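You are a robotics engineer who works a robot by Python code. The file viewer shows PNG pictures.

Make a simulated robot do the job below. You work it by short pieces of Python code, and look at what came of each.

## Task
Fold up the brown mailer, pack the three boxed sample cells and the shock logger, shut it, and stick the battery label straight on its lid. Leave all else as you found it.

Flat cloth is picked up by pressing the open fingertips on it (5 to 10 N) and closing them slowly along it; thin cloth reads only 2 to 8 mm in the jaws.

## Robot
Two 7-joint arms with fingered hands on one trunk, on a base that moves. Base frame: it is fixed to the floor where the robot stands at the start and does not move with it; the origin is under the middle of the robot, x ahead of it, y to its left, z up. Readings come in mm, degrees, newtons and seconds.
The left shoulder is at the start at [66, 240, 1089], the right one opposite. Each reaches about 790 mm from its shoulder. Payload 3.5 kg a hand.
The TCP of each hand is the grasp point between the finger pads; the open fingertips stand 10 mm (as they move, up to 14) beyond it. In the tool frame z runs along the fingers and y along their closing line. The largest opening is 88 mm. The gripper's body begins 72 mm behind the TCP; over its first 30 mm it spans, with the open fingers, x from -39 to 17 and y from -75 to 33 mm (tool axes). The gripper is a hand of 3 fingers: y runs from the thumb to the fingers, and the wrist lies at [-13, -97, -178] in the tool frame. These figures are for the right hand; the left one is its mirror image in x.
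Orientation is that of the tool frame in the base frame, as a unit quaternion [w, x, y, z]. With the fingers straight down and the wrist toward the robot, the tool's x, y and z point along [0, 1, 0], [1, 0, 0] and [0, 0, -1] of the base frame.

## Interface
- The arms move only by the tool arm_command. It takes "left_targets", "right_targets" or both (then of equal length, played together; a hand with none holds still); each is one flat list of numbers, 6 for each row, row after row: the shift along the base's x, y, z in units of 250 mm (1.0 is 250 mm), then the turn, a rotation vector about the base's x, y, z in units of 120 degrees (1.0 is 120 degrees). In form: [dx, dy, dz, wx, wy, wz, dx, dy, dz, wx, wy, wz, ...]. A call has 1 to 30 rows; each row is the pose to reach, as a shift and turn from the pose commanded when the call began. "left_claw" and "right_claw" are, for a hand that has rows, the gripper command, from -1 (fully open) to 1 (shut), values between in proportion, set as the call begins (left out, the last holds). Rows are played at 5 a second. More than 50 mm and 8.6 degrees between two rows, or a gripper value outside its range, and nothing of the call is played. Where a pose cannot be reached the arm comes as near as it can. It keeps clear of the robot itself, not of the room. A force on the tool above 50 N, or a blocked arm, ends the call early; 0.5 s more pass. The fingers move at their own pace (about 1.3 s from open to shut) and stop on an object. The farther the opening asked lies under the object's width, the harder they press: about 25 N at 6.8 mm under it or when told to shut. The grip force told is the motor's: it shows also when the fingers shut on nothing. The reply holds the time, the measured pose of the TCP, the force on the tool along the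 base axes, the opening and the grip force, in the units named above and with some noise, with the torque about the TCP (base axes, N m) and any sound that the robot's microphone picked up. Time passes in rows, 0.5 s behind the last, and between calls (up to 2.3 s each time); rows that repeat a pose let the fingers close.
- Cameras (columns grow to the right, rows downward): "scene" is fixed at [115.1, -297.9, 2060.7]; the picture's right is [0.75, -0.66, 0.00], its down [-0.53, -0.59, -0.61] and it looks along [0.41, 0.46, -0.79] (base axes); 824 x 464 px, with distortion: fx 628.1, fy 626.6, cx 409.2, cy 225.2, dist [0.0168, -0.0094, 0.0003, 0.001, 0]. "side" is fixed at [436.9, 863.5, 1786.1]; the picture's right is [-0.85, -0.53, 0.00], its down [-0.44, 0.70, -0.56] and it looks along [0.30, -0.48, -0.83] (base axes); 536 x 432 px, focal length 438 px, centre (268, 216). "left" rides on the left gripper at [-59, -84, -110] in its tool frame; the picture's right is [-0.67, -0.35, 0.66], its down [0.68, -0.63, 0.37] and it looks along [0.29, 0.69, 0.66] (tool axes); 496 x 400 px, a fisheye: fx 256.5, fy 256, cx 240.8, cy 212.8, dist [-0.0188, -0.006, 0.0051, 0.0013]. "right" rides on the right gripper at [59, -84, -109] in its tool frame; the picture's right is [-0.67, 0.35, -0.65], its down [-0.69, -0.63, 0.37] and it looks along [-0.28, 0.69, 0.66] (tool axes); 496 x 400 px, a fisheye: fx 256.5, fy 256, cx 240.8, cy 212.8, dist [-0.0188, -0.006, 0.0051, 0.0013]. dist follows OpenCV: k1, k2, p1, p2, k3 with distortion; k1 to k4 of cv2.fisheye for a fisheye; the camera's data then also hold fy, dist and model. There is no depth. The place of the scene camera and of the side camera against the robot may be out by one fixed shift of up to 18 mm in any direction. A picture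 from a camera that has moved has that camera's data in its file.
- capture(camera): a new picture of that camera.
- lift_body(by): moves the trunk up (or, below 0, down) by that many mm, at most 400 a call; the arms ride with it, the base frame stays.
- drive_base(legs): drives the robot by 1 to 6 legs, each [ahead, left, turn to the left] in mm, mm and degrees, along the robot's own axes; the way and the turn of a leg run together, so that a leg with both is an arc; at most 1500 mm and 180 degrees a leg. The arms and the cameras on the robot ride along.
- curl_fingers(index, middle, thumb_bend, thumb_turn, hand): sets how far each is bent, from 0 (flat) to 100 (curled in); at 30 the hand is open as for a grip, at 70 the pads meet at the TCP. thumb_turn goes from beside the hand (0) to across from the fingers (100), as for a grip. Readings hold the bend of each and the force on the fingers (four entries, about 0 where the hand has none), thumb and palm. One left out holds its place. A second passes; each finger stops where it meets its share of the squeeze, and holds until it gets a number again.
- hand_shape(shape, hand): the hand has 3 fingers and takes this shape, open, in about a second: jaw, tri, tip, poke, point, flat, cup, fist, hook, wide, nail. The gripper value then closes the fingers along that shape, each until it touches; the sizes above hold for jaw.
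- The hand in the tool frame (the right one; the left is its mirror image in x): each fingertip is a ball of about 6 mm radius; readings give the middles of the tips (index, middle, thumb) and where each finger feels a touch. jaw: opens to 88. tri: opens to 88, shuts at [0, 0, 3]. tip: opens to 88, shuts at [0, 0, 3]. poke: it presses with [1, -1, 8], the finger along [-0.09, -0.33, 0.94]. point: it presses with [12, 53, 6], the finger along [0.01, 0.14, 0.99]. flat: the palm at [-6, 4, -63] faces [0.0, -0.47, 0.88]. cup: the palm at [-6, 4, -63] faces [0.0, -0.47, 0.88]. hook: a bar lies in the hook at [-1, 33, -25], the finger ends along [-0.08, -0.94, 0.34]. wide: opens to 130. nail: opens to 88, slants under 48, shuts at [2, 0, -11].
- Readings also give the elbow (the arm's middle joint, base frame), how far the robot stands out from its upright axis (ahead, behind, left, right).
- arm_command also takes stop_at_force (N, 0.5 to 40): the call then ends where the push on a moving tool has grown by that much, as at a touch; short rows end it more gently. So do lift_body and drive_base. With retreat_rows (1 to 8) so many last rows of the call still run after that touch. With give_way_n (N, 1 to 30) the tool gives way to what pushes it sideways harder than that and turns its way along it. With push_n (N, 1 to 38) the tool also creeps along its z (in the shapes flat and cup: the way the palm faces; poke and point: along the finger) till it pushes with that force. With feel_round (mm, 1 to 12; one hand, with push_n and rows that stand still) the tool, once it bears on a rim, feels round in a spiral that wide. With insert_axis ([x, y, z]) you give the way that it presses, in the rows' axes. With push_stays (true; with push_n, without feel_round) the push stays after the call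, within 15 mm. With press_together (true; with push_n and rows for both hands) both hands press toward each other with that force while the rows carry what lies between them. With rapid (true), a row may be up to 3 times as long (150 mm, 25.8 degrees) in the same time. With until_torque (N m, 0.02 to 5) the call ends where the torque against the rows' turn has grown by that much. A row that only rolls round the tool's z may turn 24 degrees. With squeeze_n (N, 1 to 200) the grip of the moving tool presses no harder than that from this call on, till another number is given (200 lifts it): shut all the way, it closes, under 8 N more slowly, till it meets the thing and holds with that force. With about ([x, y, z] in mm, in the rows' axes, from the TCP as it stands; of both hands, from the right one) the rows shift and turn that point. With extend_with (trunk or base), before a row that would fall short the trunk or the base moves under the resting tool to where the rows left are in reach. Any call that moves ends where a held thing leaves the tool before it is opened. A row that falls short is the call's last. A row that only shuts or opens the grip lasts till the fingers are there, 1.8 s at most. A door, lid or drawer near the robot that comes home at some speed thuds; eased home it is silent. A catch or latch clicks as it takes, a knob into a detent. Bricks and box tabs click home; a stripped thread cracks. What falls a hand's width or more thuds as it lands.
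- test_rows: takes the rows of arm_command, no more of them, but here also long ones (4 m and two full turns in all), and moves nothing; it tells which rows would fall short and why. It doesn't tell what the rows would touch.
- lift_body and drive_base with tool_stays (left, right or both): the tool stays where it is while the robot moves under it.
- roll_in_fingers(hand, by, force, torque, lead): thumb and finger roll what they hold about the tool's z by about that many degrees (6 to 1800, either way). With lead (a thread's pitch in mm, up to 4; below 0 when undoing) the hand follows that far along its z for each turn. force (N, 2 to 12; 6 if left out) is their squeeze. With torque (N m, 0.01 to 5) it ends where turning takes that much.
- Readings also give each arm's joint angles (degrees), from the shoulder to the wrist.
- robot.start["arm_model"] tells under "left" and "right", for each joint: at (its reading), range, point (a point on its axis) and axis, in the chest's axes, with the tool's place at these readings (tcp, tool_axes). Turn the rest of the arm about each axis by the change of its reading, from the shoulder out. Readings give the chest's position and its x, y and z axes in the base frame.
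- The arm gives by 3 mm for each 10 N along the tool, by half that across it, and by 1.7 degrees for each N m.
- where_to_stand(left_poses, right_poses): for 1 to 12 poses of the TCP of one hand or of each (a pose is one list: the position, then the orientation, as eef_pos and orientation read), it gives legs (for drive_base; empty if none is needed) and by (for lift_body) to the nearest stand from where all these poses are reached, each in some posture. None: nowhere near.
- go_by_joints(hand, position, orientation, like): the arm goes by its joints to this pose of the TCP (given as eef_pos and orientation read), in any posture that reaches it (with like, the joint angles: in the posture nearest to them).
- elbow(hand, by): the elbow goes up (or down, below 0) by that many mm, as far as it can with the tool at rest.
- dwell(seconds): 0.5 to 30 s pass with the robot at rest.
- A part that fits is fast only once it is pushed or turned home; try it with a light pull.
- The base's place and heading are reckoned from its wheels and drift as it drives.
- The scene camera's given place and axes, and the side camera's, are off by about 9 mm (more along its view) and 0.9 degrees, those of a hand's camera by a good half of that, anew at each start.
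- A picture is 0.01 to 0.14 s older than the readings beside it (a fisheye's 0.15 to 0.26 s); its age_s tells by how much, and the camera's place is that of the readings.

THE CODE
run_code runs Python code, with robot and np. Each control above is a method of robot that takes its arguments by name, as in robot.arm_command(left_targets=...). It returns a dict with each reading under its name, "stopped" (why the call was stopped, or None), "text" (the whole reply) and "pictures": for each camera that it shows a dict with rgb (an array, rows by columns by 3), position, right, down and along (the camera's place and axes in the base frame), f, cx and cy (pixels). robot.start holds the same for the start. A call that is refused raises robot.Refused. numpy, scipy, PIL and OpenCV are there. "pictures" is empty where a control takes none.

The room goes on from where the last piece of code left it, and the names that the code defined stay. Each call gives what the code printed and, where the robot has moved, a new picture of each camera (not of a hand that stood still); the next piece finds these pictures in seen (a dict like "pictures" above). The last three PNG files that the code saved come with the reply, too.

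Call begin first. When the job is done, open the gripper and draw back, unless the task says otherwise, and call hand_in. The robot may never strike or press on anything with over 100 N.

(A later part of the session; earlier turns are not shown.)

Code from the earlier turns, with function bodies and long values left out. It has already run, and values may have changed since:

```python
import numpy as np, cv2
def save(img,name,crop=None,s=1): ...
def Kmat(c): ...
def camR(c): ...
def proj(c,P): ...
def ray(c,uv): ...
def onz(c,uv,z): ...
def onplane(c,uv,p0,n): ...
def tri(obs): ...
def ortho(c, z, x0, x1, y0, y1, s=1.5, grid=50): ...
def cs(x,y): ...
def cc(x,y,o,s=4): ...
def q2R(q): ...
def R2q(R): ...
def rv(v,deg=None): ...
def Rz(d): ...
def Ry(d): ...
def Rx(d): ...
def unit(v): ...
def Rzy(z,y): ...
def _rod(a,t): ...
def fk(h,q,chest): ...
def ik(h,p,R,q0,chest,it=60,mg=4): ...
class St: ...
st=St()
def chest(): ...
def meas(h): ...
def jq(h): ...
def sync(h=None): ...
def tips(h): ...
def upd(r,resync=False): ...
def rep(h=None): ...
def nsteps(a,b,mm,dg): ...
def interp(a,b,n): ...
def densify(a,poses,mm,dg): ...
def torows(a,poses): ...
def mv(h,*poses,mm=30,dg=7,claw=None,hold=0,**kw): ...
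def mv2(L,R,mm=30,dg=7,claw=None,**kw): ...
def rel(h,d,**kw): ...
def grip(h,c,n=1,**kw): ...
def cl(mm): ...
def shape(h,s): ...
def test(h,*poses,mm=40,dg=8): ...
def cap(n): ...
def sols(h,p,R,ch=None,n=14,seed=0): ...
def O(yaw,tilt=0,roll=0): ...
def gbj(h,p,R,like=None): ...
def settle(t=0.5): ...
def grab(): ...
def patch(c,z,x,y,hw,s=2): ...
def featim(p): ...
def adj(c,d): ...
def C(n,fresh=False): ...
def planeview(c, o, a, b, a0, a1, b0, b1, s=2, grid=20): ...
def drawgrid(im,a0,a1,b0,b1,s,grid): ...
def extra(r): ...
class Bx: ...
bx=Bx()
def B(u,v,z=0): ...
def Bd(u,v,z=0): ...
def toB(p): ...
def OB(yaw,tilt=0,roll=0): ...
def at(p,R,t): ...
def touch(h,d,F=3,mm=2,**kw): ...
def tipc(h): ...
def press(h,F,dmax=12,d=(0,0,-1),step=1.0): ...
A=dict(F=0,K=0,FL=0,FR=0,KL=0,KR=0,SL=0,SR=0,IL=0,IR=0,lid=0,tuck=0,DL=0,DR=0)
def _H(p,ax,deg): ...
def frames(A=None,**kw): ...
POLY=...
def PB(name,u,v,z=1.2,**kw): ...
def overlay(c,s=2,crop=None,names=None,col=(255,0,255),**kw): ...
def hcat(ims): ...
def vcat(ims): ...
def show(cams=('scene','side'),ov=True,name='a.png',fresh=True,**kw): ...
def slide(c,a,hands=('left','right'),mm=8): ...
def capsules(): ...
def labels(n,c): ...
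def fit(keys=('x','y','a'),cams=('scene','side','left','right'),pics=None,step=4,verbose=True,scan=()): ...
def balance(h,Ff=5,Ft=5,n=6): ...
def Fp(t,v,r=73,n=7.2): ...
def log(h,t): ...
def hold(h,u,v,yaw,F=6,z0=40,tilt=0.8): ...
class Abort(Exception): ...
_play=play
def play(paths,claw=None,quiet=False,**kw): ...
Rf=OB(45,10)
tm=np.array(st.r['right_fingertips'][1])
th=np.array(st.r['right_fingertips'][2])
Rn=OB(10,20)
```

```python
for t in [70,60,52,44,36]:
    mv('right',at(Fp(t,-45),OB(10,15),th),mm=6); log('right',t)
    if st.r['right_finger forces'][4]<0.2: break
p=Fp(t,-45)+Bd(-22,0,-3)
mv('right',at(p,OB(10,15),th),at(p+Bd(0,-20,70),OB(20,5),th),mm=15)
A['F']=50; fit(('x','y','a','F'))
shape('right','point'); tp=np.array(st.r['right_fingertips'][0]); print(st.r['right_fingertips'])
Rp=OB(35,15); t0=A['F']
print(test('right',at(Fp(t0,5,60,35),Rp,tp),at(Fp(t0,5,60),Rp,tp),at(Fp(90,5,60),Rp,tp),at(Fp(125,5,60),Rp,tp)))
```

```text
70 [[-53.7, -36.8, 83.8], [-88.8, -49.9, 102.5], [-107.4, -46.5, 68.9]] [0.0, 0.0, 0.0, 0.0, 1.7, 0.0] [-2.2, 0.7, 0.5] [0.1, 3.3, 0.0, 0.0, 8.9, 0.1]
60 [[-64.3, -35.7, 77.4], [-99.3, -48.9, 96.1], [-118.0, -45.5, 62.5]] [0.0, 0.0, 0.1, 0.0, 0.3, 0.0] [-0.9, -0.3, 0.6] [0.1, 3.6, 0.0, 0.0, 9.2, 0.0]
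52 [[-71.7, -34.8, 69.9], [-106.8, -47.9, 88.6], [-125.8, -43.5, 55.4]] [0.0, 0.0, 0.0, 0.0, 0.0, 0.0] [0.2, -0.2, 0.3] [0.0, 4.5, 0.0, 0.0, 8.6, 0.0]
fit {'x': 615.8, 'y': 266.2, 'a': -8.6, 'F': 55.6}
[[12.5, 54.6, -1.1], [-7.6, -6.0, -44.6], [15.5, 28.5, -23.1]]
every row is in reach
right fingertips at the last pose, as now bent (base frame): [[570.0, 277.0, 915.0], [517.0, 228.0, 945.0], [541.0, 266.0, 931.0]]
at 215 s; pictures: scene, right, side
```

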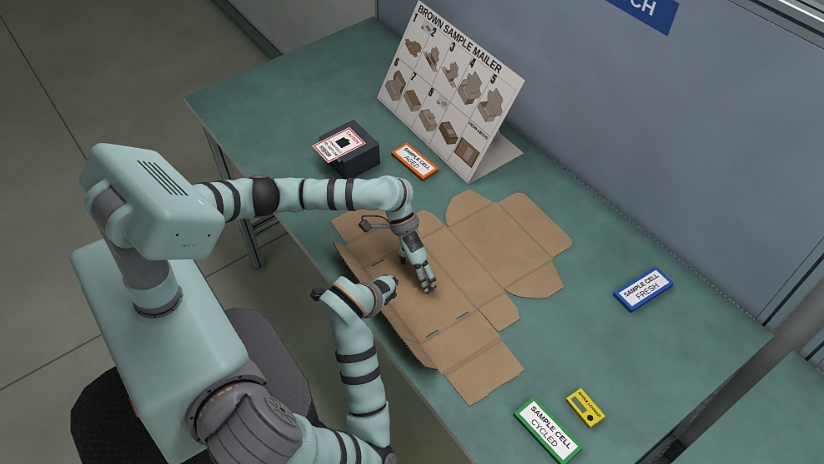

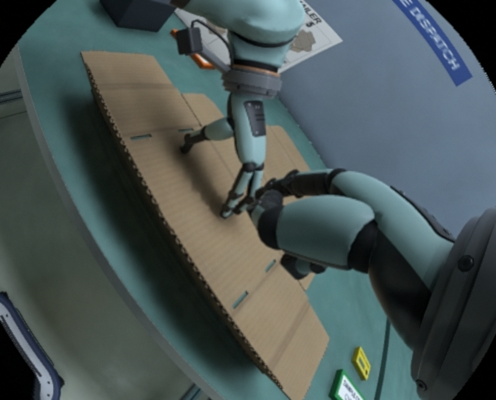

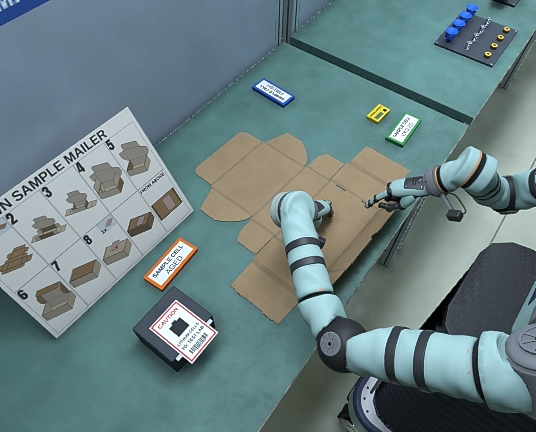

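```python
mv('right',at(Fp(t0,-12,62,30)+[0,0,30],Rp,tp),at(Fp(t0,-12,62,24),Rp,tp),mm=15)
for t in [70,90,108,122]:
    mv('right',at(Fp(t-8,-12,62),Rp,tp),at(Fp(t,-12,62),Rp,tp),mm=6); log('right',t)
A['F']=118; fit(('x','y','a','F'))
for t in [108,98,90,82]:
    mv('right',at(Fp(t,-12,62),Rp,tp),mm=6); log('right',t)
    if st.r['right_finger forces'][0]<0.2: break
mv('right',at(B(-115,-30,75),Rp,tp),at(B(-115,-90,130),Rp,tp),mm=15)
A['F']=90; fit(('x','y','a','F')); robot.dwell(seconds=15); fit(('x','y','a','F'))
```

```text
70 [[-106.1, -13.7, 55.3], [-149.7, -70.4, 85.8], [-132.6, -29.6, 70.6]] [1.5, 0.0, 0.1, 0.1, 0.1, 0.0] [-0.7, 0.7, -1.0] [0.0, 2.8, 0.1, 0.1, 10.0, 0.0]
90 [[-85.9, -14.9, 62.0], [-128.5, -70.5, 93.4], [-111.5, -29.8, 78.0]] [3.1, 0.0, 0.0, 0.1, 0.0, 0.0] [-2.7, -0.2, -1.7] [0.1, 3.7, 0.0, 0.1, 8.8, 0.1]
108 [[-65.0, -13.2, 62.3], [-110.1, -70.0, 93.3], [-93.2, -29.2, 78.1]] [3.2, 0.1, 0.1, 0.0, 0.0, 0.1] [-3.7, 0.6, 0.3] [0.1, 2.1, 0.1, 0.0, 10.5, 0.0]
122 [[-50.5, -13.6, 57.8], [-94.4, -69.9, 88.6], [-77.5, -29.0, 73.4]] [3.7, 0.1, 0.1, 0.0, 0.0, 0.0] [-3.1, -0.5, 1.3] [0.0, 3.8, 0.0, 0.1, 8.9, 0.1]
fit {'x': 615.3, 'y': 266.2, 'a': -8.4, 'F': 122.9}
108 [[-62.2, -13.8, 63.3], [-109.3, -70.1, 92.6], [-92.1, -29.3, 77.4]] [1.5, 0.1, 0.0, 0.0, 0.0, 0.1] [-1.4, 1.2, 1.3] [0.0, 3.5, 0.0, 0.0, 9.2, 0.1]
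98 [[-75.7, -15.0, 61.9], [-119.8, -70.4, 92.5], [-102.5, -29.7, 77.3]] [1.0, 0.0, 0.0, 0.0, 0.0, 0.1] [-1.3, 0.1, 0.5] [0.0, 3.9, 0.0, 0.0, 8.9, 0.0]
90 [[-82.4, -13.8, 62.7], [-127.9, -69.4, 92.6], [-110.6, -28.7, 77.4]] [0.4, 0.1, 0.0, 0.1, 0.0, 0.1] [-1.1, 0.5, -0.4] [0.0, 2.3, 0.1, 0.0, 10.2, 0.1]
82 [[-91.4, -15.4, 60.3], [-136.0, -70.0, 91.2], [-118.8, -29.2, 76.0]] [0.1, 0.0, 0.1, 0.0, 0.0, 0.1] [0.3, 0.6, -0.2] [0.0, 3.1, 0.0, 0.1, 9.2, 0.1]
  >> ["right hand out of reach, approached as far as the arm can: row 7 (row 7: the arm would meet the robot's body; short by 7.0 mm and 0.0 degrees)"]
  FELL SHORT right [  4.1  23.7 -22.9]
["right hand out of reach, approached as far as the arm can: row 7 (row 7: the arm would meet the robot's body; short by 7.0 mm and 0.0 degrees)"]
left p [631.4, 296.8, 870.7] err [0.9 1.7 3.9] 0.4 F [0.2, 1.0, 12.0] open 75.7 g 0.2 ff [0.0, 3.5, 0.1, 0.0, 9.2, 0.1] q [52, 26, -40, 72, 104, -84, -31] el [442, 589, 1044]
right p [451.0, 183.2, 952.9] err [0. 0. 0.] 0.0 F [-0.2, 0.3, 0.0] open 0.2 g 0.0 ff [0.1, 0.0, 0.0, 0.0, 0.0, 0.0] q [-3, -8, -14, 144, 46, -110, 16] el [119, 120, 909]
Traceback (most recent call last):
  File "code26", line 9, in <module>
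    mv('right',at(B(-115,-30,75),Rp,tp),at(B(-115,-90,130),Rp,tp),mm=15)
    ~~^^^^^^^^^^^^^^^^^^^^^^^^^^^^^^^^^^^^^^^^^^^^^^^^^^^^^^^^^^^^^^^^^^
  File "code23", line 9, in play
    print(extra(r)); rep(); raise Abort(str(r['stopped']))
                            ^^^^^^^^^^^^^^^^^^^^^^^^^^^^^^
Abort: None
at 233 s; pictures: scene, right, side
```

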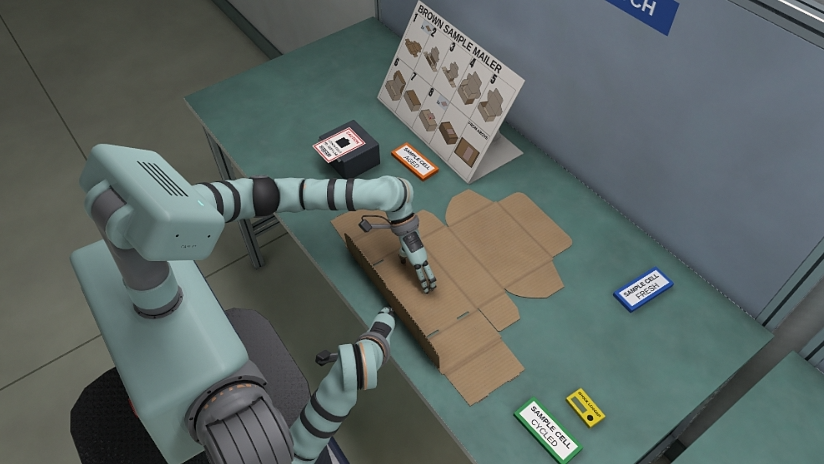

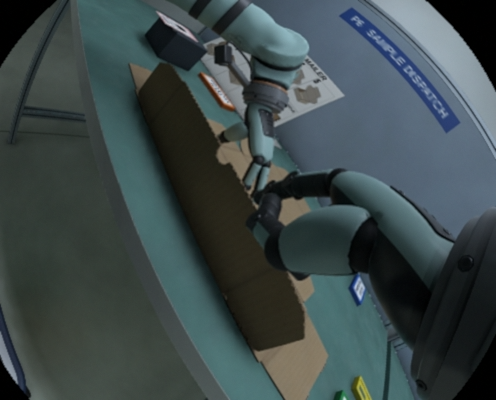

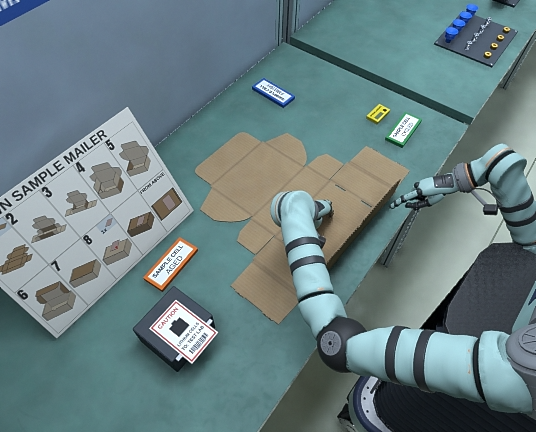

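```python
def elb(h,z):
    by=z-st.r[h+'_elbow'][2]; r=upd(robot.elbow(hand=h,by=float(by))); print(h,'elbow',r[h+'_elbow'],extra(r))
mv('right',(st.cmd['right'][0]+Bd(15,-70,20),None)); elb('right',1100); rep('right')
mv('right',(B(-60,-230,150),OB(45,0)))
A['F']=90; fit(('x','y','a','F')); robot.dwell(seconds=20); fit(('x','y','a','F')); show(('right','side'))
```

```text
>> ["right hand out of reach, approached as far as the arm can: row 1 (row 1: the arm would meet the robot's body; short by 25.0 mm and 0.0 degrees)"]
  FELL SHORT right [ -5.5  72.9 -19. ]
["right hand out of reach, approached as far as the arm can: row 1 (row 1: the arm would meet the robot's body; short by 25.0 mm and 0.0 degrees)"]
left p [630.9, 297.2, 870.7] err [0.4 2.1 3.9] 0.5 F [0.4, 0.5, 12.2] open 76.2 g 0.1 ff [0.0, 3.4, 0.1, 0.0, 9.6, 0.1] q [52, 26, -40, 72, 104, -84, -31] el [445, 588, 1040]
right p [450.1, 184.7, 953.9] err [0. 0. 0.] 0.0 F [-0.3, 0.4, -0.8] open 0.2 g 0.1 ff [0.0, 0.1, 0.1, 0.0, 0.0, 0.0] q [-3, -8, -15, 144, 46, -110, 16] el [119, 120, 909]
Traceback (most recent call last):
  File "code27", line 4, in <module>
    mv('right',(st.cmd['right'][0]+Bd(15,-70,20),None)); elb('right',1100); rep('right')
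    ~~^^^^^^^^^^^^^^^^^^^^^^^^^^^^^^^^^^^^^^^^^^^^^^^^^
  File "code23", line 9, in play
    print(extra(r)); rep(); raise Abort(str(r['stopped']))
                            ^^^^^^^^^^^^^^^^^^^^^^^^^^^^^^
Abort: None
at 236 s; pictures: scene, side
```

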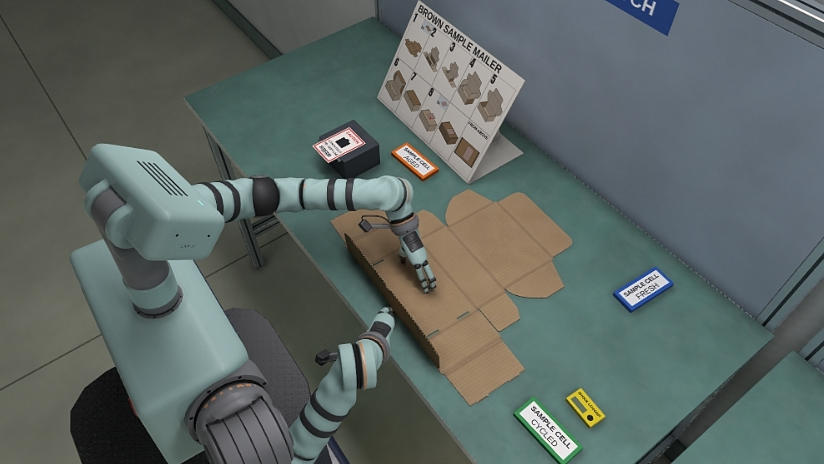

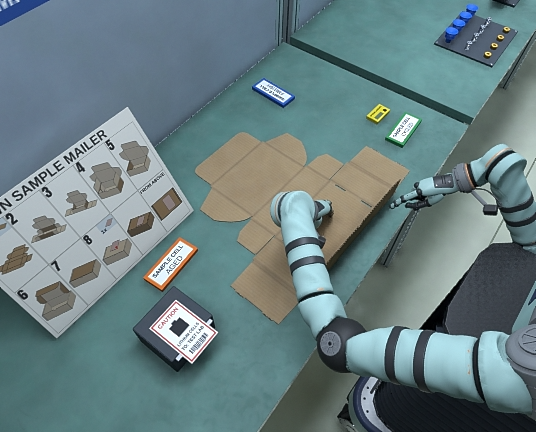

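```python
p,R=meas('right'); tipw=tips('right')[0]; print(toB(tipw))
print(test('right',at(tipw+Bd(0,0,15),OB(50,-5),tp)))
print(test('right',at(tipw+Bd(10,0,10),R,tp),at(tipw+Bd(60,-60,25),OB(45,0),tp)))
try: elb('right',1080)
except Exception as ex: print(ex)
rep('right')
```

```text
[-116.66477063  -67.92153715  106.14348894]
every row is in reach
right fingertips at the last pose, as now bent (base frame): [[489.0, 212.0, 981.0], [461.0, 162.0, 1033.0], [468.0, 199.0, 1006.0]]
every row is in reach
right fingertips at the last pose, as now bent (base frame): [[539.0, 144.0, 990.0], [504.0, 94.0, 1038.0], [516.0, 132.0, 1013.0]]
right elbow [119.5, 119.8, 907.0] ['right hand out of reach, approached as far as the arm can: row 1']
right p [450.1, 184.6, 953.9] err [ 0.  -0.1  0. ] 0.0 F [0.4, -0.2, -1.2] open 0.2 g 0.1 ff [0.1, 0.1, 0.0, 0.0, 0.0, 0.0] q [-3, -8, -15, 144, 46, -110, 16] el [120, 120, 907]
at 239 s; pictures: scene, side
```

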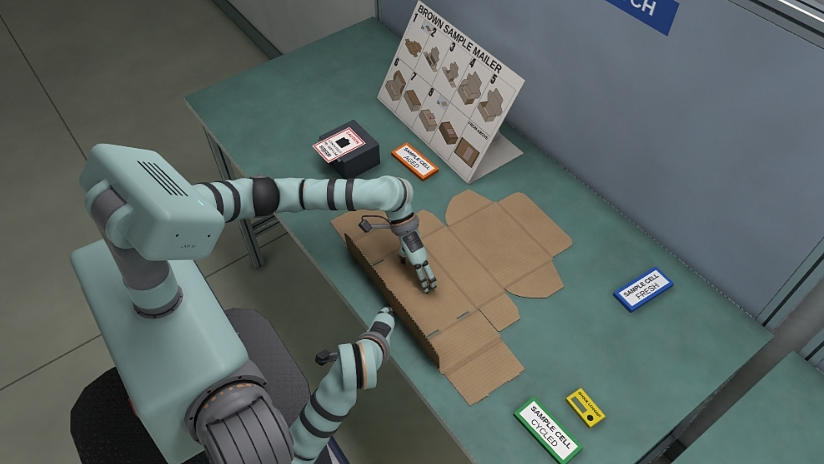

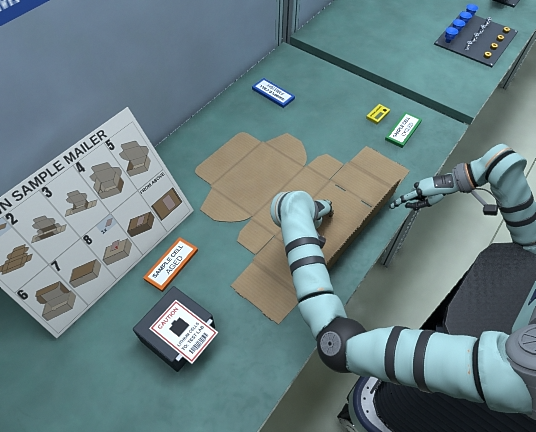

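```python
mv('right',at(tipw+Bd(10,0,12),R,tp),at(tipw+Bd(60,-60,30),OB(45,0),tp),(B(-40,-220,150),OB(45,0)))
elb('right',1130); rep('right')
A['F']=90; fit(('x','y','a','F')); robot.dwell(seconds=20); fit(('x','y','a','F')); show(('right','side'))
```

```text
right elbow [255.2, -194.9, 1128.8] []
right p [543.8, 51.3, 1010.0] err [ 0.3 -3.2 -1. ] 0.1 F [0.3, 0.4, 0.4] open 0.2 g 0.1 ff [0.0, 0.0, 0.1, 0.0, 0.0, 0.0] q [41, 66, -30, 120, 95, -79, 32] el [255, -195, 1129]
fit {'x': 615.0, 'y': 265.8, 'a': -8.1, 'F': 86.6}
fit {'x': 615.3, 'y': 266.2, 'a': -8.2, 'F': 86.6}
at 269 s; pictures: scene, right, side, a.png
```

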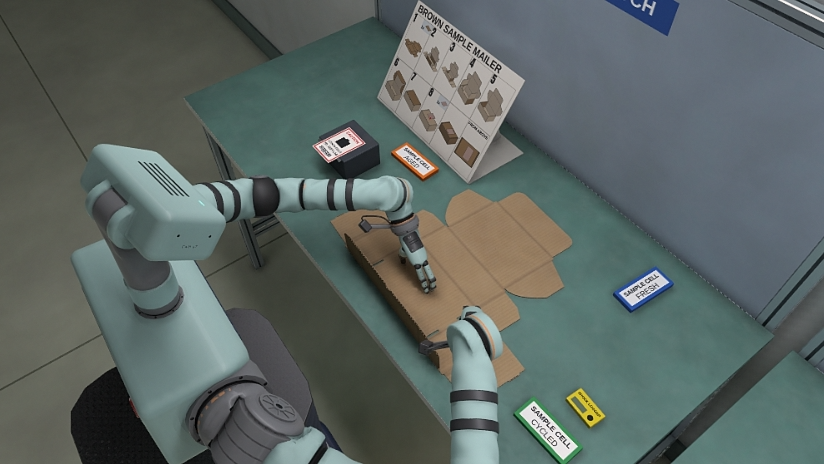

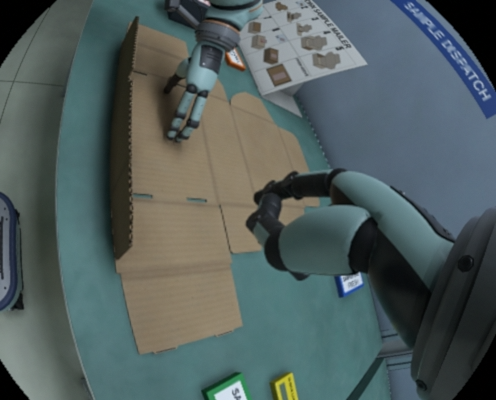

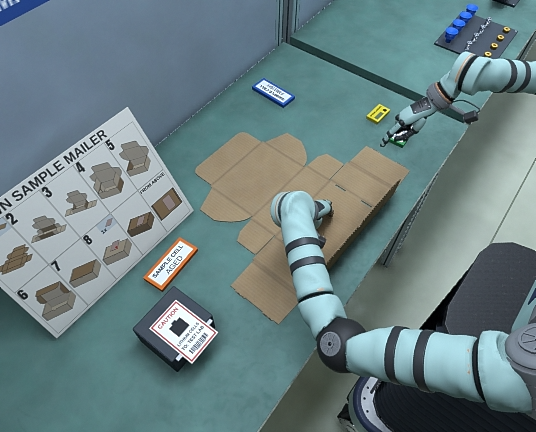

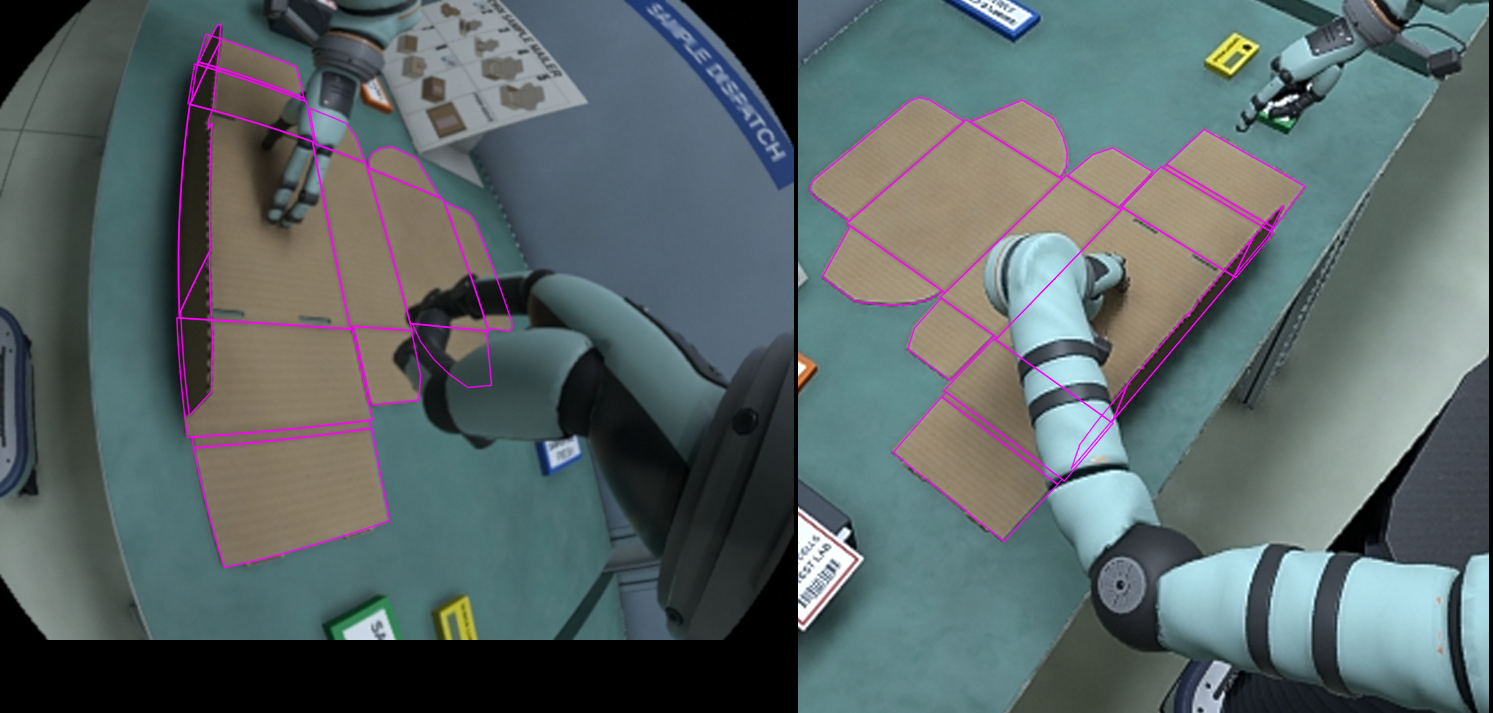

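```python
lib6=r'''
def handpts(h,shp,op=88):
    seg=[((11,25,-69),(5,-45,-103),10),((-11,25,-72),(-12,-45,-103),10),((-4,-52,-114),(-6,-60,-124),38),((-10,-75,-145),(-13,-97,-178),47),((60,-86,-111),(66,-97,-122),20)]
    nm=['palm','palm','flange','wrist','cam']
    midc=[(-10,25,-72),(-9,28,-27),(-8,3,-29),(-7,-5,-42)]; y=op/2+6
    if shp=='point': I=[(11,25,-69),(12,44,-32),(12,52,-10),(12.5,55,-1)]; M=midc; T=[(12,-22,-78),(20,-12,-42),(20,8,-20),(16,28,-23)]
    elif shp=='poke': I=[(11,25,-69),(7,15,-29),(4,6,-7),(2,1,3)]; M=midc; T=[(12,-22,-78),(8,-32,-43),(8,-14,-20),(9,2,-31)]
    elif shp=='nail': I=[(11,25,-69),(5,y*0.45+37,-35),(3,y+15,-16),(1,y,-10.5)]; M=midc; T=[(12,-22,-78),(4,-31,-45),(1,-y-17.5,-19),(0,-y,-11)]
    elif shp=='flat': I=[(11,25,-69),(10,52,-40),(10,69,-24),(9,77,-16)]; M=[(-10,25,-72),(-9,55,-42),(-9,74,-23),(-9,85,-12)]; T=[(12,-22,-78),(26,5,-58),(33,30,-45),(36,46,-39)]
    else: I=[(11,25,-69),(8,22+y*0.45,-30),(6,10+y*0.8,-8),(5,y,3)]; M=[(-10,25,-72),(-10,30+y*0.48,-33),(-9,13+y*0.82,-10),(-9,y,3)]; T=[(12,-22,-78),(5,-20-y*0.36,-43),(2,-8-y*0.82,-13),(0,-y,2)]
    for n,L,rs in(('index',I,(7,6.5,6)),('middle',M,(7,6.5,6)),('thumb',T,(13,7.5,6))):
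        for i in range(3): seg.append((L[i],L[i+1],rs[i])); nm.append(n+str(i))
    P=[];Rr=[];N=[]
    for (a,b,r),n in zip(seg,nm):
        k=max(2,int(np.linalg.norm(np.subtract(a,b))/5)+1); P+=list(np.linspace(a,b,k)); Rr+=[r]*k; N+=[n]*k
    P=np.array(P,float)
    if h=='left': P[:,0]*=-1
    return P,np.array(Rr,float),N
from matplotlib.path import Path as _MP
def pdist(Q,pl):
    pl=np.array(pl,float); a=pl; b=np.roll(pl,-1,0); d=b-a
    t=np.clip(((Q[:,None,:2]-a)*d).sum(2)/(d*d).sum(1),0,1); e=np.linalg.norm(Q[:,None,:2]-(a+t[...,None]*d),axis=2).min(1)
    x,y=Q[:,0:1],Q[:,1:2]; cr=((a[:,1]>y)!=(b[:,1]>y))&(x<a[:,0]+(y-a[:,1])*d[:,0]/np.where(d[:,1]==0,1e-9,d[:,1])); e[cr.sum(1)%2==1]=0
    return np.hypot(e,Q[:,2]-1.2)-1.1
def clear(h,pose,shp,op=88,lim=6,other=None,**kw):
    P,Rr,N=handpts(h,shp,op); W=pose[0]+P@pose[1].T; Q=toB(W); T=frames(**kw); out={}
    def add(k,d):
        for i in np.where(d<lim)[0]:
            key=N[i]+'-'+k; out[key]=min(out.get(key,99),round(float(d[i]),1))
    for k,pl in POLY.items():
        Ti=np.linalg.inv(T[k]); add(k,pdist(Q@Ti[:3,:3].T+Ti[:3,3],pl)-Rr)
    add('table',Q[:,2]-Rr)
    if other:
        oh='left' if h=='right' else 'right'; op_,osh,oo=other; P2,R2,N2=handpts(oh,osh,oo); W2=op_[0]+P2@op_[1].T
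        add('OTHER',(np.linalg.norm(W[:,None]-W2,axis=2)-R2).min(1)-Rr-6)
    return out
def cur(h): return (meas(h),st.r[h+'_shape'],st.r[h+'_opening'])
def PW(name,u,v,z,**kw): return B(*PB(name,u,v,z,**kw))
'''
lib6=lib6.replace("from matplotlib.path import Path as _MP\n","")
open('lib6.py','w').write(lib6); exec(lib6)
tp=np.array([12.5,55,-1.])
def earpose(s,w,phi,r=55,zz=48,n=7.2,yaw=None,tilt=8):
    # s=+1 left, -1 right ; w 'F' or 'K'
    nm=w+('L' if s>0 else 'R'); u=(76+zz)*(1 if w=='K' else -1)
    p=PW(nm,u,s*(115+r),1.2-n,**{nm:phi}); return at(p,OB(-s*yaw,tilt),tp*[-s,1,1])
yw=lambda phi:30+phi*0.55
for phi in [0,30,60,90,110,128]:
    ps=earpose(-1,'F',phi,yaw=yw(phi)); print(phi,np.round(toB(ps[0])),clear('right',ps,'point',other=cur('left'),FR=phi))
print(test('right',earpose(-1,'F',0,n=25,zz=100,yaw=30),earpose(-1,'F',0,n=25,yaw=30),*[earpose(-1,'F',p,yaw=yw(p)) for p in range(0,130,16)]))
```

```text
0 [-127. -208.   40.] {'index1-FR': 2.5, 'index2-FR': 0.1}
30 [ -86. -214.   42.] {'index1-FR': 3.1, 'index2-FR': 0.1}
60 [ -48. -203.   43.] {'index1-FR': 3.5, 'index2-FR': 0.1}
90 [ -22. -178.   44.] {'index1-FR': 3.8, 'index2-FR': 0.1}
110 [ -12. -157.   44.] {'index1-FR': 3.9, 'index2-FR': 0.1}
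128 [  -9. -138.   43.] {'index1-FR': 3.9, 'index2-FR': 0.1}
right hand would fall short: row 4 (row 4: joint 4 at its end (1 is at the shoulder); short by 8.0 mm and 1.0 degrees; another posture of the arm reaches the last pose; with extend_with the robot looks for a place from which the rows are in reach)
right fingertips at the last pose, as now bent (base frame): [[573.0, 181.0, 911.0], [595.0, 118.0, 950.0], [571.0, 152.0, 930.0]]
at 271 s; pictures: scene, side
```

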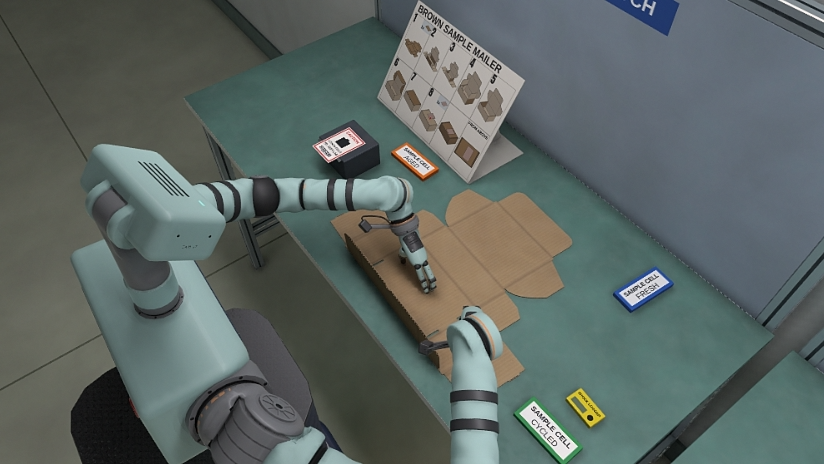

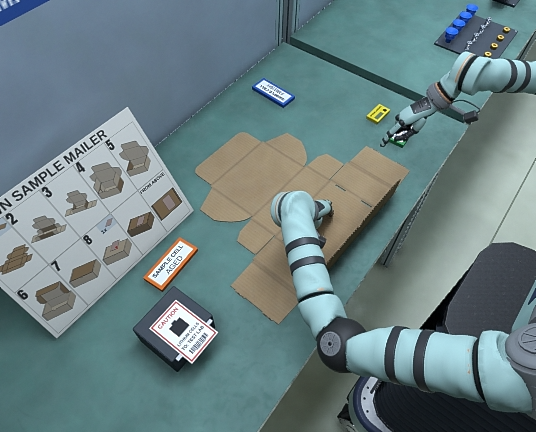

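```python
yw=lambda phi:50+phi*0.4
mv('right',earpose(-1,'F',0,n=22,zz=105,yaw=50,tilt=3),earpose(-1,'F',0,n=20,yaw=50,tilt=6),mm=20)
for a,b in [(0,30),(30,60),(60,90),(90,120)]:
    mv('right',*[earpose(-1,'F',p,yaw=yw(p),tilt=6) for p in np.linspace(a,b,4)],mm=7); log('right',b)
A['FR']=115; fit(('x','y','a','F','FR'))
for p in [105,92,80,68]:
    mv('right',earpose(-1,'F',p,yaw=yw(p),tilt=6),mm=7); log('right',p)
    if st.r['right_finger forces'][0]<0.15: break
mv('right',earpose(-1,'F',p,yaw=yw(p),n=25,tilt=6),(B(-40,-220,150),OB(45,0)),mm=20)
A['FR']=85; fit(('x','y','a','F','FR')); show(('right','scene'))
```

```text
30 [[-57.3, -169.3, 48.4], [-69.7, -235.2, 88.9], [-74.4, -193.6, 68.0]] [1.3, 0.0, 0.0, 0.0, 0.0, 0.1] [-1.5, -1.4, -0.3] [0.1, 4.9, 0.0, 0.0, 7.8, 0.0]
60 [[-34.5, -151.5, 48.9], [-33.2, -218.5, 89.4], [-46.2, -178.7, 68.5]] [1.1, 0.0, 0.0, 0.0, 0.0, 0.1] [-2.1, -0.4, 0.7] [0.1, 3.2, 0.0, 0.1, 9.5, 0.0]
90 [[-24.1, -126.3, 50.7], [-8.9, -190.6, 91.9], [-29.9, -154.2, 71.3]] [0.9, 0.0, 0.1, 0.1, 0.1, 0.0] [-0.1, -1.1, -0.8] [0.1, 4.4, 0.1, 0.0, 8.6, 0.0]
120 [[-26.5, -94.3, 51.2], [1.7, -155.7, 92.0], [-26.3, -124.5, 71.3]] [0.8, 0.1, 0.0, 0.0, 0.0, 0.1] [-0.3, -0.3, 0.9] [0.0, 4.0, 0.1, 0.0, 9.1, 0.1]
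fit {'x': 616.0, 'y': 267.0, 'a': -8.3, 'F': 86.2, 'FR': 116.9}
105 [[-22.6, -112.7, 49.3], [-0.1, -175.3, 90.7], [-24.9, -141.5, 70.0]] [0.4, 0.0, 0.0, 0.0, 0.0, 0.0] [-0.5, -0.2, -0.4] [0.0, 2.3, 0.0, 0.0, 11.0, 0.0]
92 [[-23.7, -122.7, 51.0], [-7.3, -187.5, 92.3], [-29.1, -151.7, 71.7]] [0.1, 0.0, 0.0, 0.0, 0.0, 0.1] [-0.5, 0.1, -0.5] [0.0, 3.6, 0.0, 0.0, 9.4, 0.1]
fit {'x': 615.5, 'y': 267.0, 'a': -8.3, 'F': 85.5, 'FR': 86.5}
at 293 s; pictures: scene, side, a.png
```

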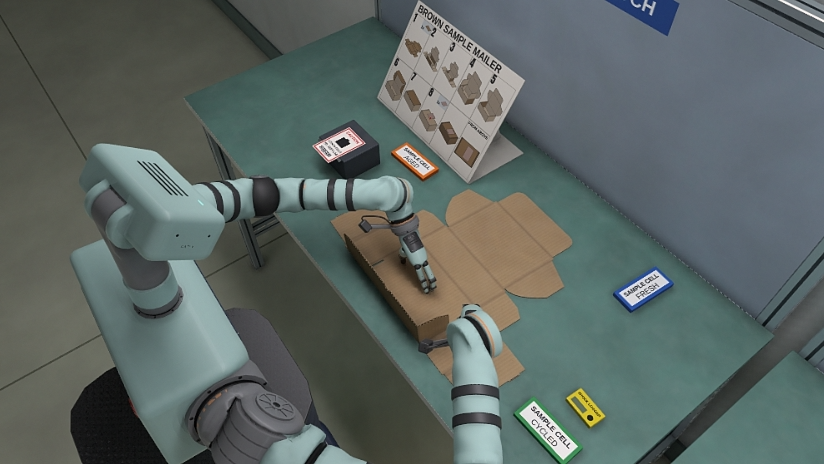

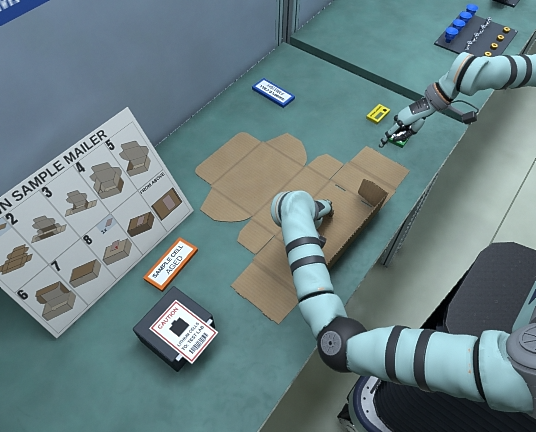

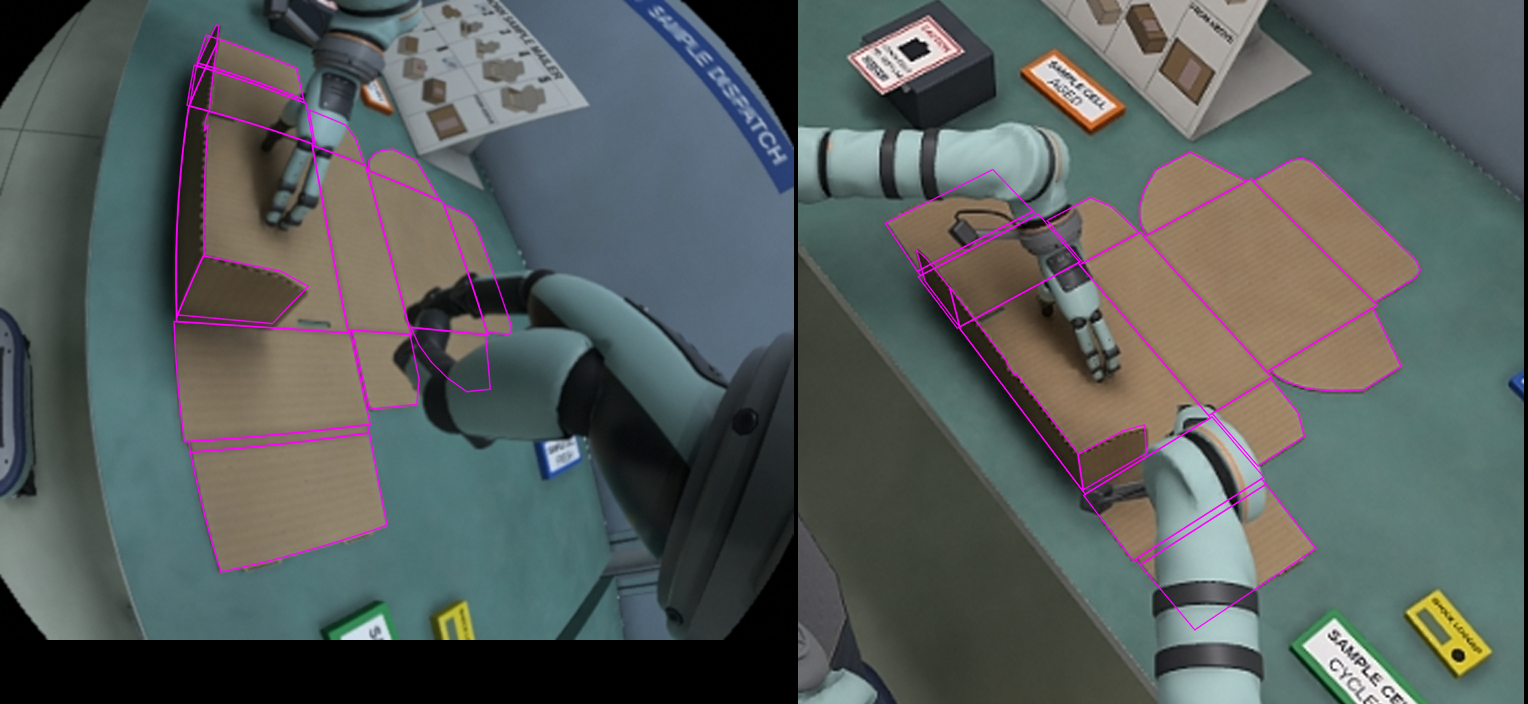

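```python
shape('right','jaw'); grip('right',-1,2)
print(clear('right',(B(18,-25,12),OB(88,0.8)),'jaw'))
mv('left',(st.cmd['left'][0]+[0,0,40],None),(B(10,60,130),OB(-75)),(B(-40,220,160),OB(-50)))
shape('left','point'); elb('left',1130)
mv('right',(B(18,-60,140),OB(80))); hold('right',18,-25,88,5.5)
fit(('x','y','a','F','FR'))
print(st.r['left_fingertips'])
print(test('left',earpose(1,'F',0,n=22,zz=105,yaw=50,tilt=3),earpose(1,'F',0,n=20,yaw=50,tilt=6),*[earpose(1,'F',p,yaw=yw(p),tilt=6) for p in range(0,130,20)]))
for phi in [0,60,120]: print(clear('left',earpose(1,'F',phi,yaw=yw(phi),tilt=6),'point',other=cur('right'),FL=phi))
```

```text
{'index2-base': 1.4, 'middle2-base': 1.4, 'thumb2-base': 1.0, 'index2-table': 3.7, 'middle2-table': 3.7, 'thumb2-table': 3.3}
left elbow [370.6, 780.7, 1129.2] []
right hold [0.0, 3.8, 0.0, 0.0, 4.0, 0.0] [-0.4, -0.8, 7.6]
fit {'x': 616.0, 'y': 265.5, 'a': -8.4, 'F': 84.0, 'FR': 86.5}
[[-12.0, 52.7, 0.3], [7.7, -5.5, -47.7], [-15.2, 25.9, -22.9]]
every row is in reach
left fingertips at the last pose, as now bent (base frame): [[601.0, 366.0, 913.0], [638.0, 422.0, 954.0], [607.0, 395.0, 933.0]]
{'index1-FL': 0.8, 'index2-FL': 0.1}
{'index1-FL': 2.8, 'index2-FL': 0.1}
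{'index1-FL': 3.9, 'index2-FL': 0.1}
at 308 s; pictures: scene, right, left, side
```

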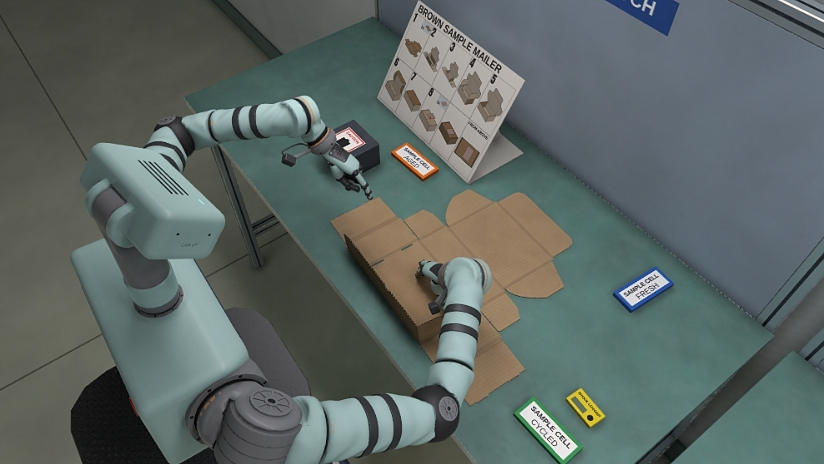

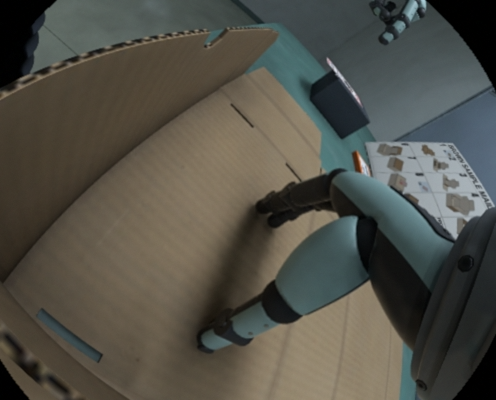

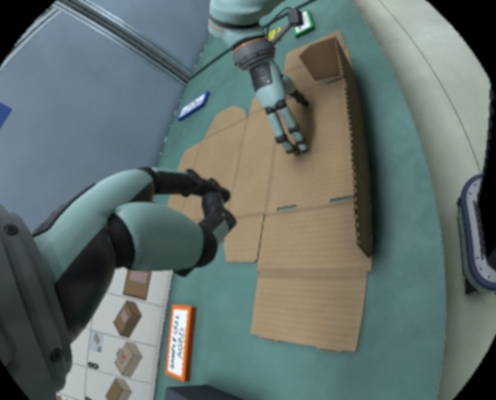

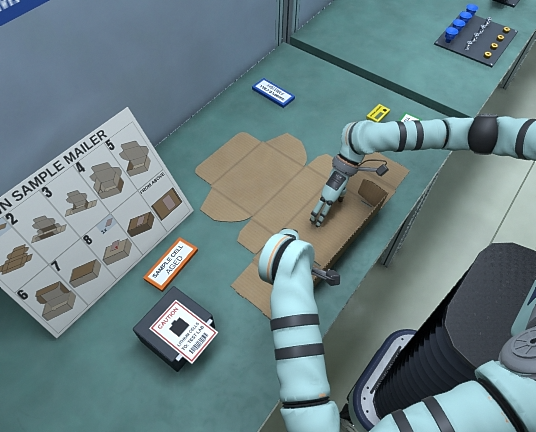

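```python
mv('left',earpose(1,'F',0,n=22,zz=105,yaw=50,tilt=3),earpose(1,'F',0,n=20,yaw=50,tilt=6),mm=20)
for a,b in [(0,30),(30,60),(60,90),(90,120)]:
    mv('left',*[earpose(1,'F',p,yaw=yw(p),tilt=6) for p in np.linspace(a,b,4)],mm=7); log('left',b)
mv('left',*[earpose(1,'F',p,yaw=yw(p),tilt=6) for p in (105,90,80)],earpose(1,'F',80,yaw=yw(80),n=25,tilt=6),mm=8)
mv('left',earpose(1,'F',80,yaw=yw(80),n=40,zz=110,tilt=0),(B(-10,220,160),OB(-50,-5)),mm=20)
A['FL']=85; fit(('x','y','a','F','FR','FL')); show(('left','scene'))
```

```text
30 [[-62.6, 171.3, 46.7], [-74.7, 234.6, 88.4], [-78.9, 194.0, 67.0]] [1.3, 0.0, 0.0, 0.0, 0.1, 0.0] [-0.4, 0.2, 0.2] [0.0, 3.0, 0.0, 0.0, 4.2, 0.0]
60 [[-36.8, 152.8, 52.1], [-36.6, 219.3, 92.9], [-49.0, 180.3, 71.5]] [1.3, 0.1, 0.0, 0.1, 0.0, 0.1] [0.4, 1.7, 0.2] [0.0, 4.3, 0.1, 0.0, 3.8, 0.1]
90 [[-26.3, 127.5, 52.0], [-12.7, 191.0, 93.3], [-32.8, 155.4, 71.9]] [0.9, 0.0, 0.0, 0.0, 0.0, 0.0] [0.0, 1.5, 0.1] [0.0, 3.3, 0.0, 0.1, 4.5, 0.1]
120 [[-28.6, 98.4, 52.0], [-0.5, 157.8, 93.6], [-27.9, 127.4, 72.4]] [1.1, 0.0, 0.0, 0.0, 0.0, 0.0] [0.6, 0.7, -0.1] [0.0, 3.2, 0.0, 0.1, 5.0, 0.0]
fit {'x': 617.5, 'y': 265.8, 'a': -8.6, 'F': 84.4, 'FR': 86.1, 'FL': 106.4}
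at 326 s; pictures: scene, right, left, side, a.png
```

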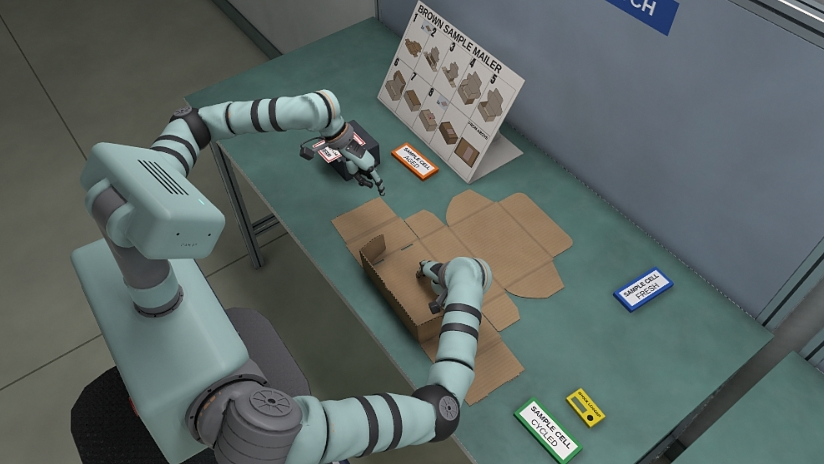

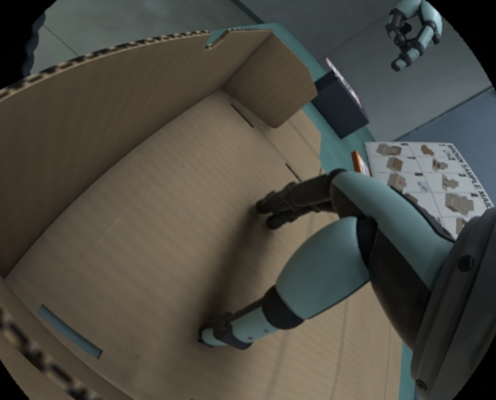

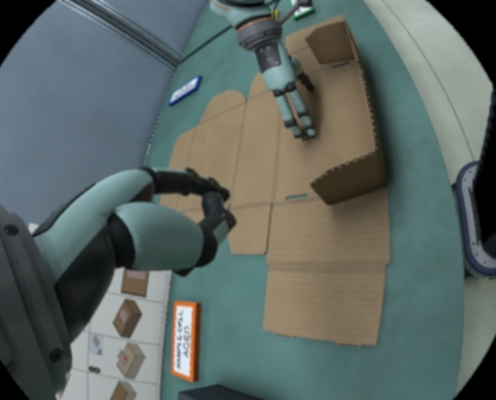

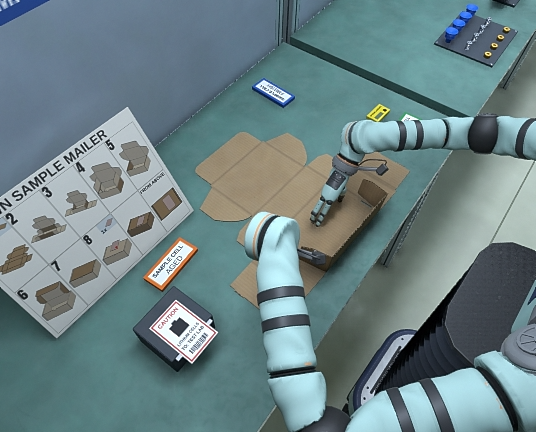

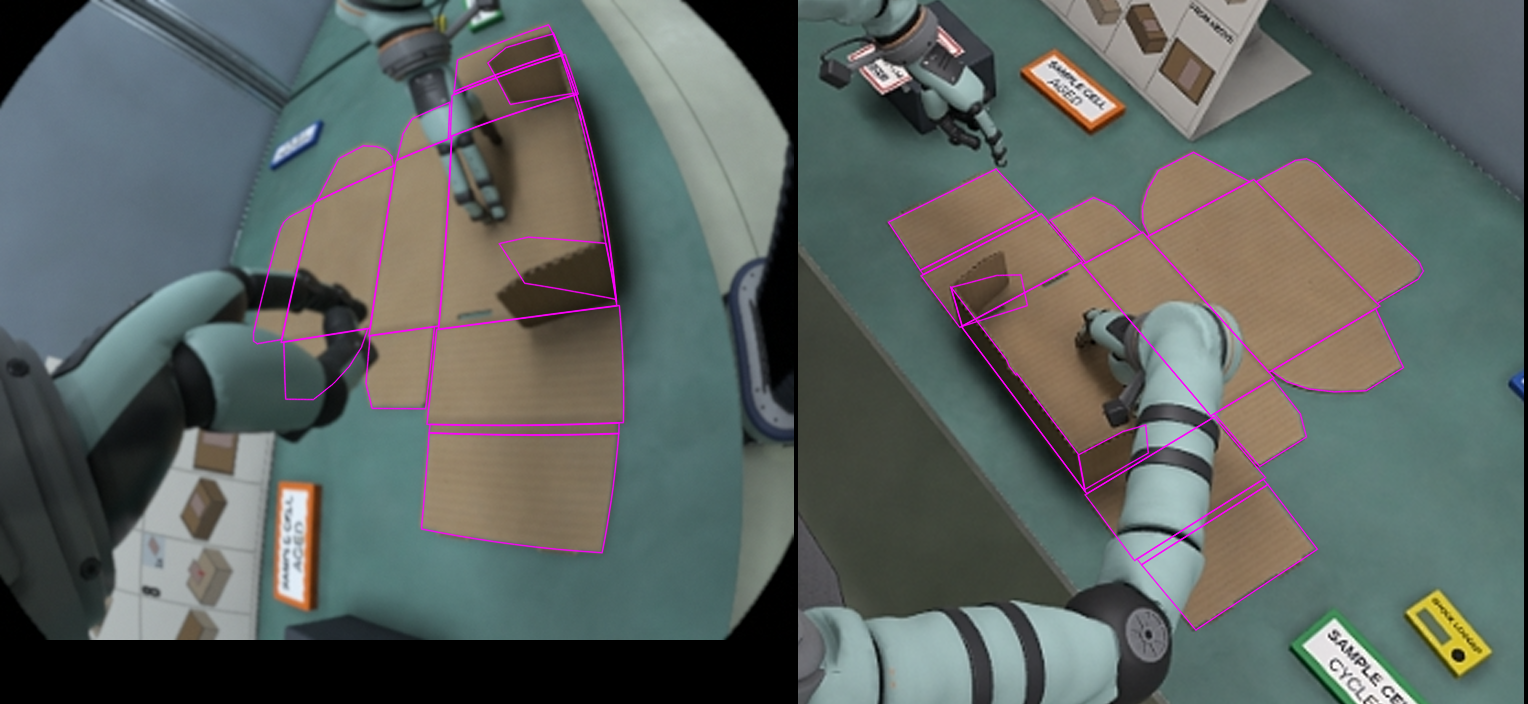

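```python
A['FL']=77
mv('left',(B(-120,300,170),OB(-115,0)))
rep('left'); c=C('left',True); x,y,hd=st.r['robot x, y, heading']; Rr=Rz(hd)
im1=planeview(c,[x,y,0]+Rr@np.array([0,130,0]),Rr[:,0],[0,0,1],-100,600,0,1150,0.6,100)
im2=planeview(C('side',True),[x,y,0]+Rr@np.array([0,130,0]),Rr[:,0],[0,0,1],-100,600,0,1150,0.6,100)
save(hcat([im1,im2]),'a.png')
```

```text
left p [543.4, 583.5, 1029.1] err [-0.2  3.2 -1.9] 0.8 F [0.6, 0.0, 0.2] open 0.0 g 0.1 ff [0.1, 0.0, 0.1, 0.0, 0.0, 0.1] q [41, 75, -27, 99, 159, -118, -44] el [357, 800, 1167]
at 331 s; pictures: scene, left, side, a.png
```

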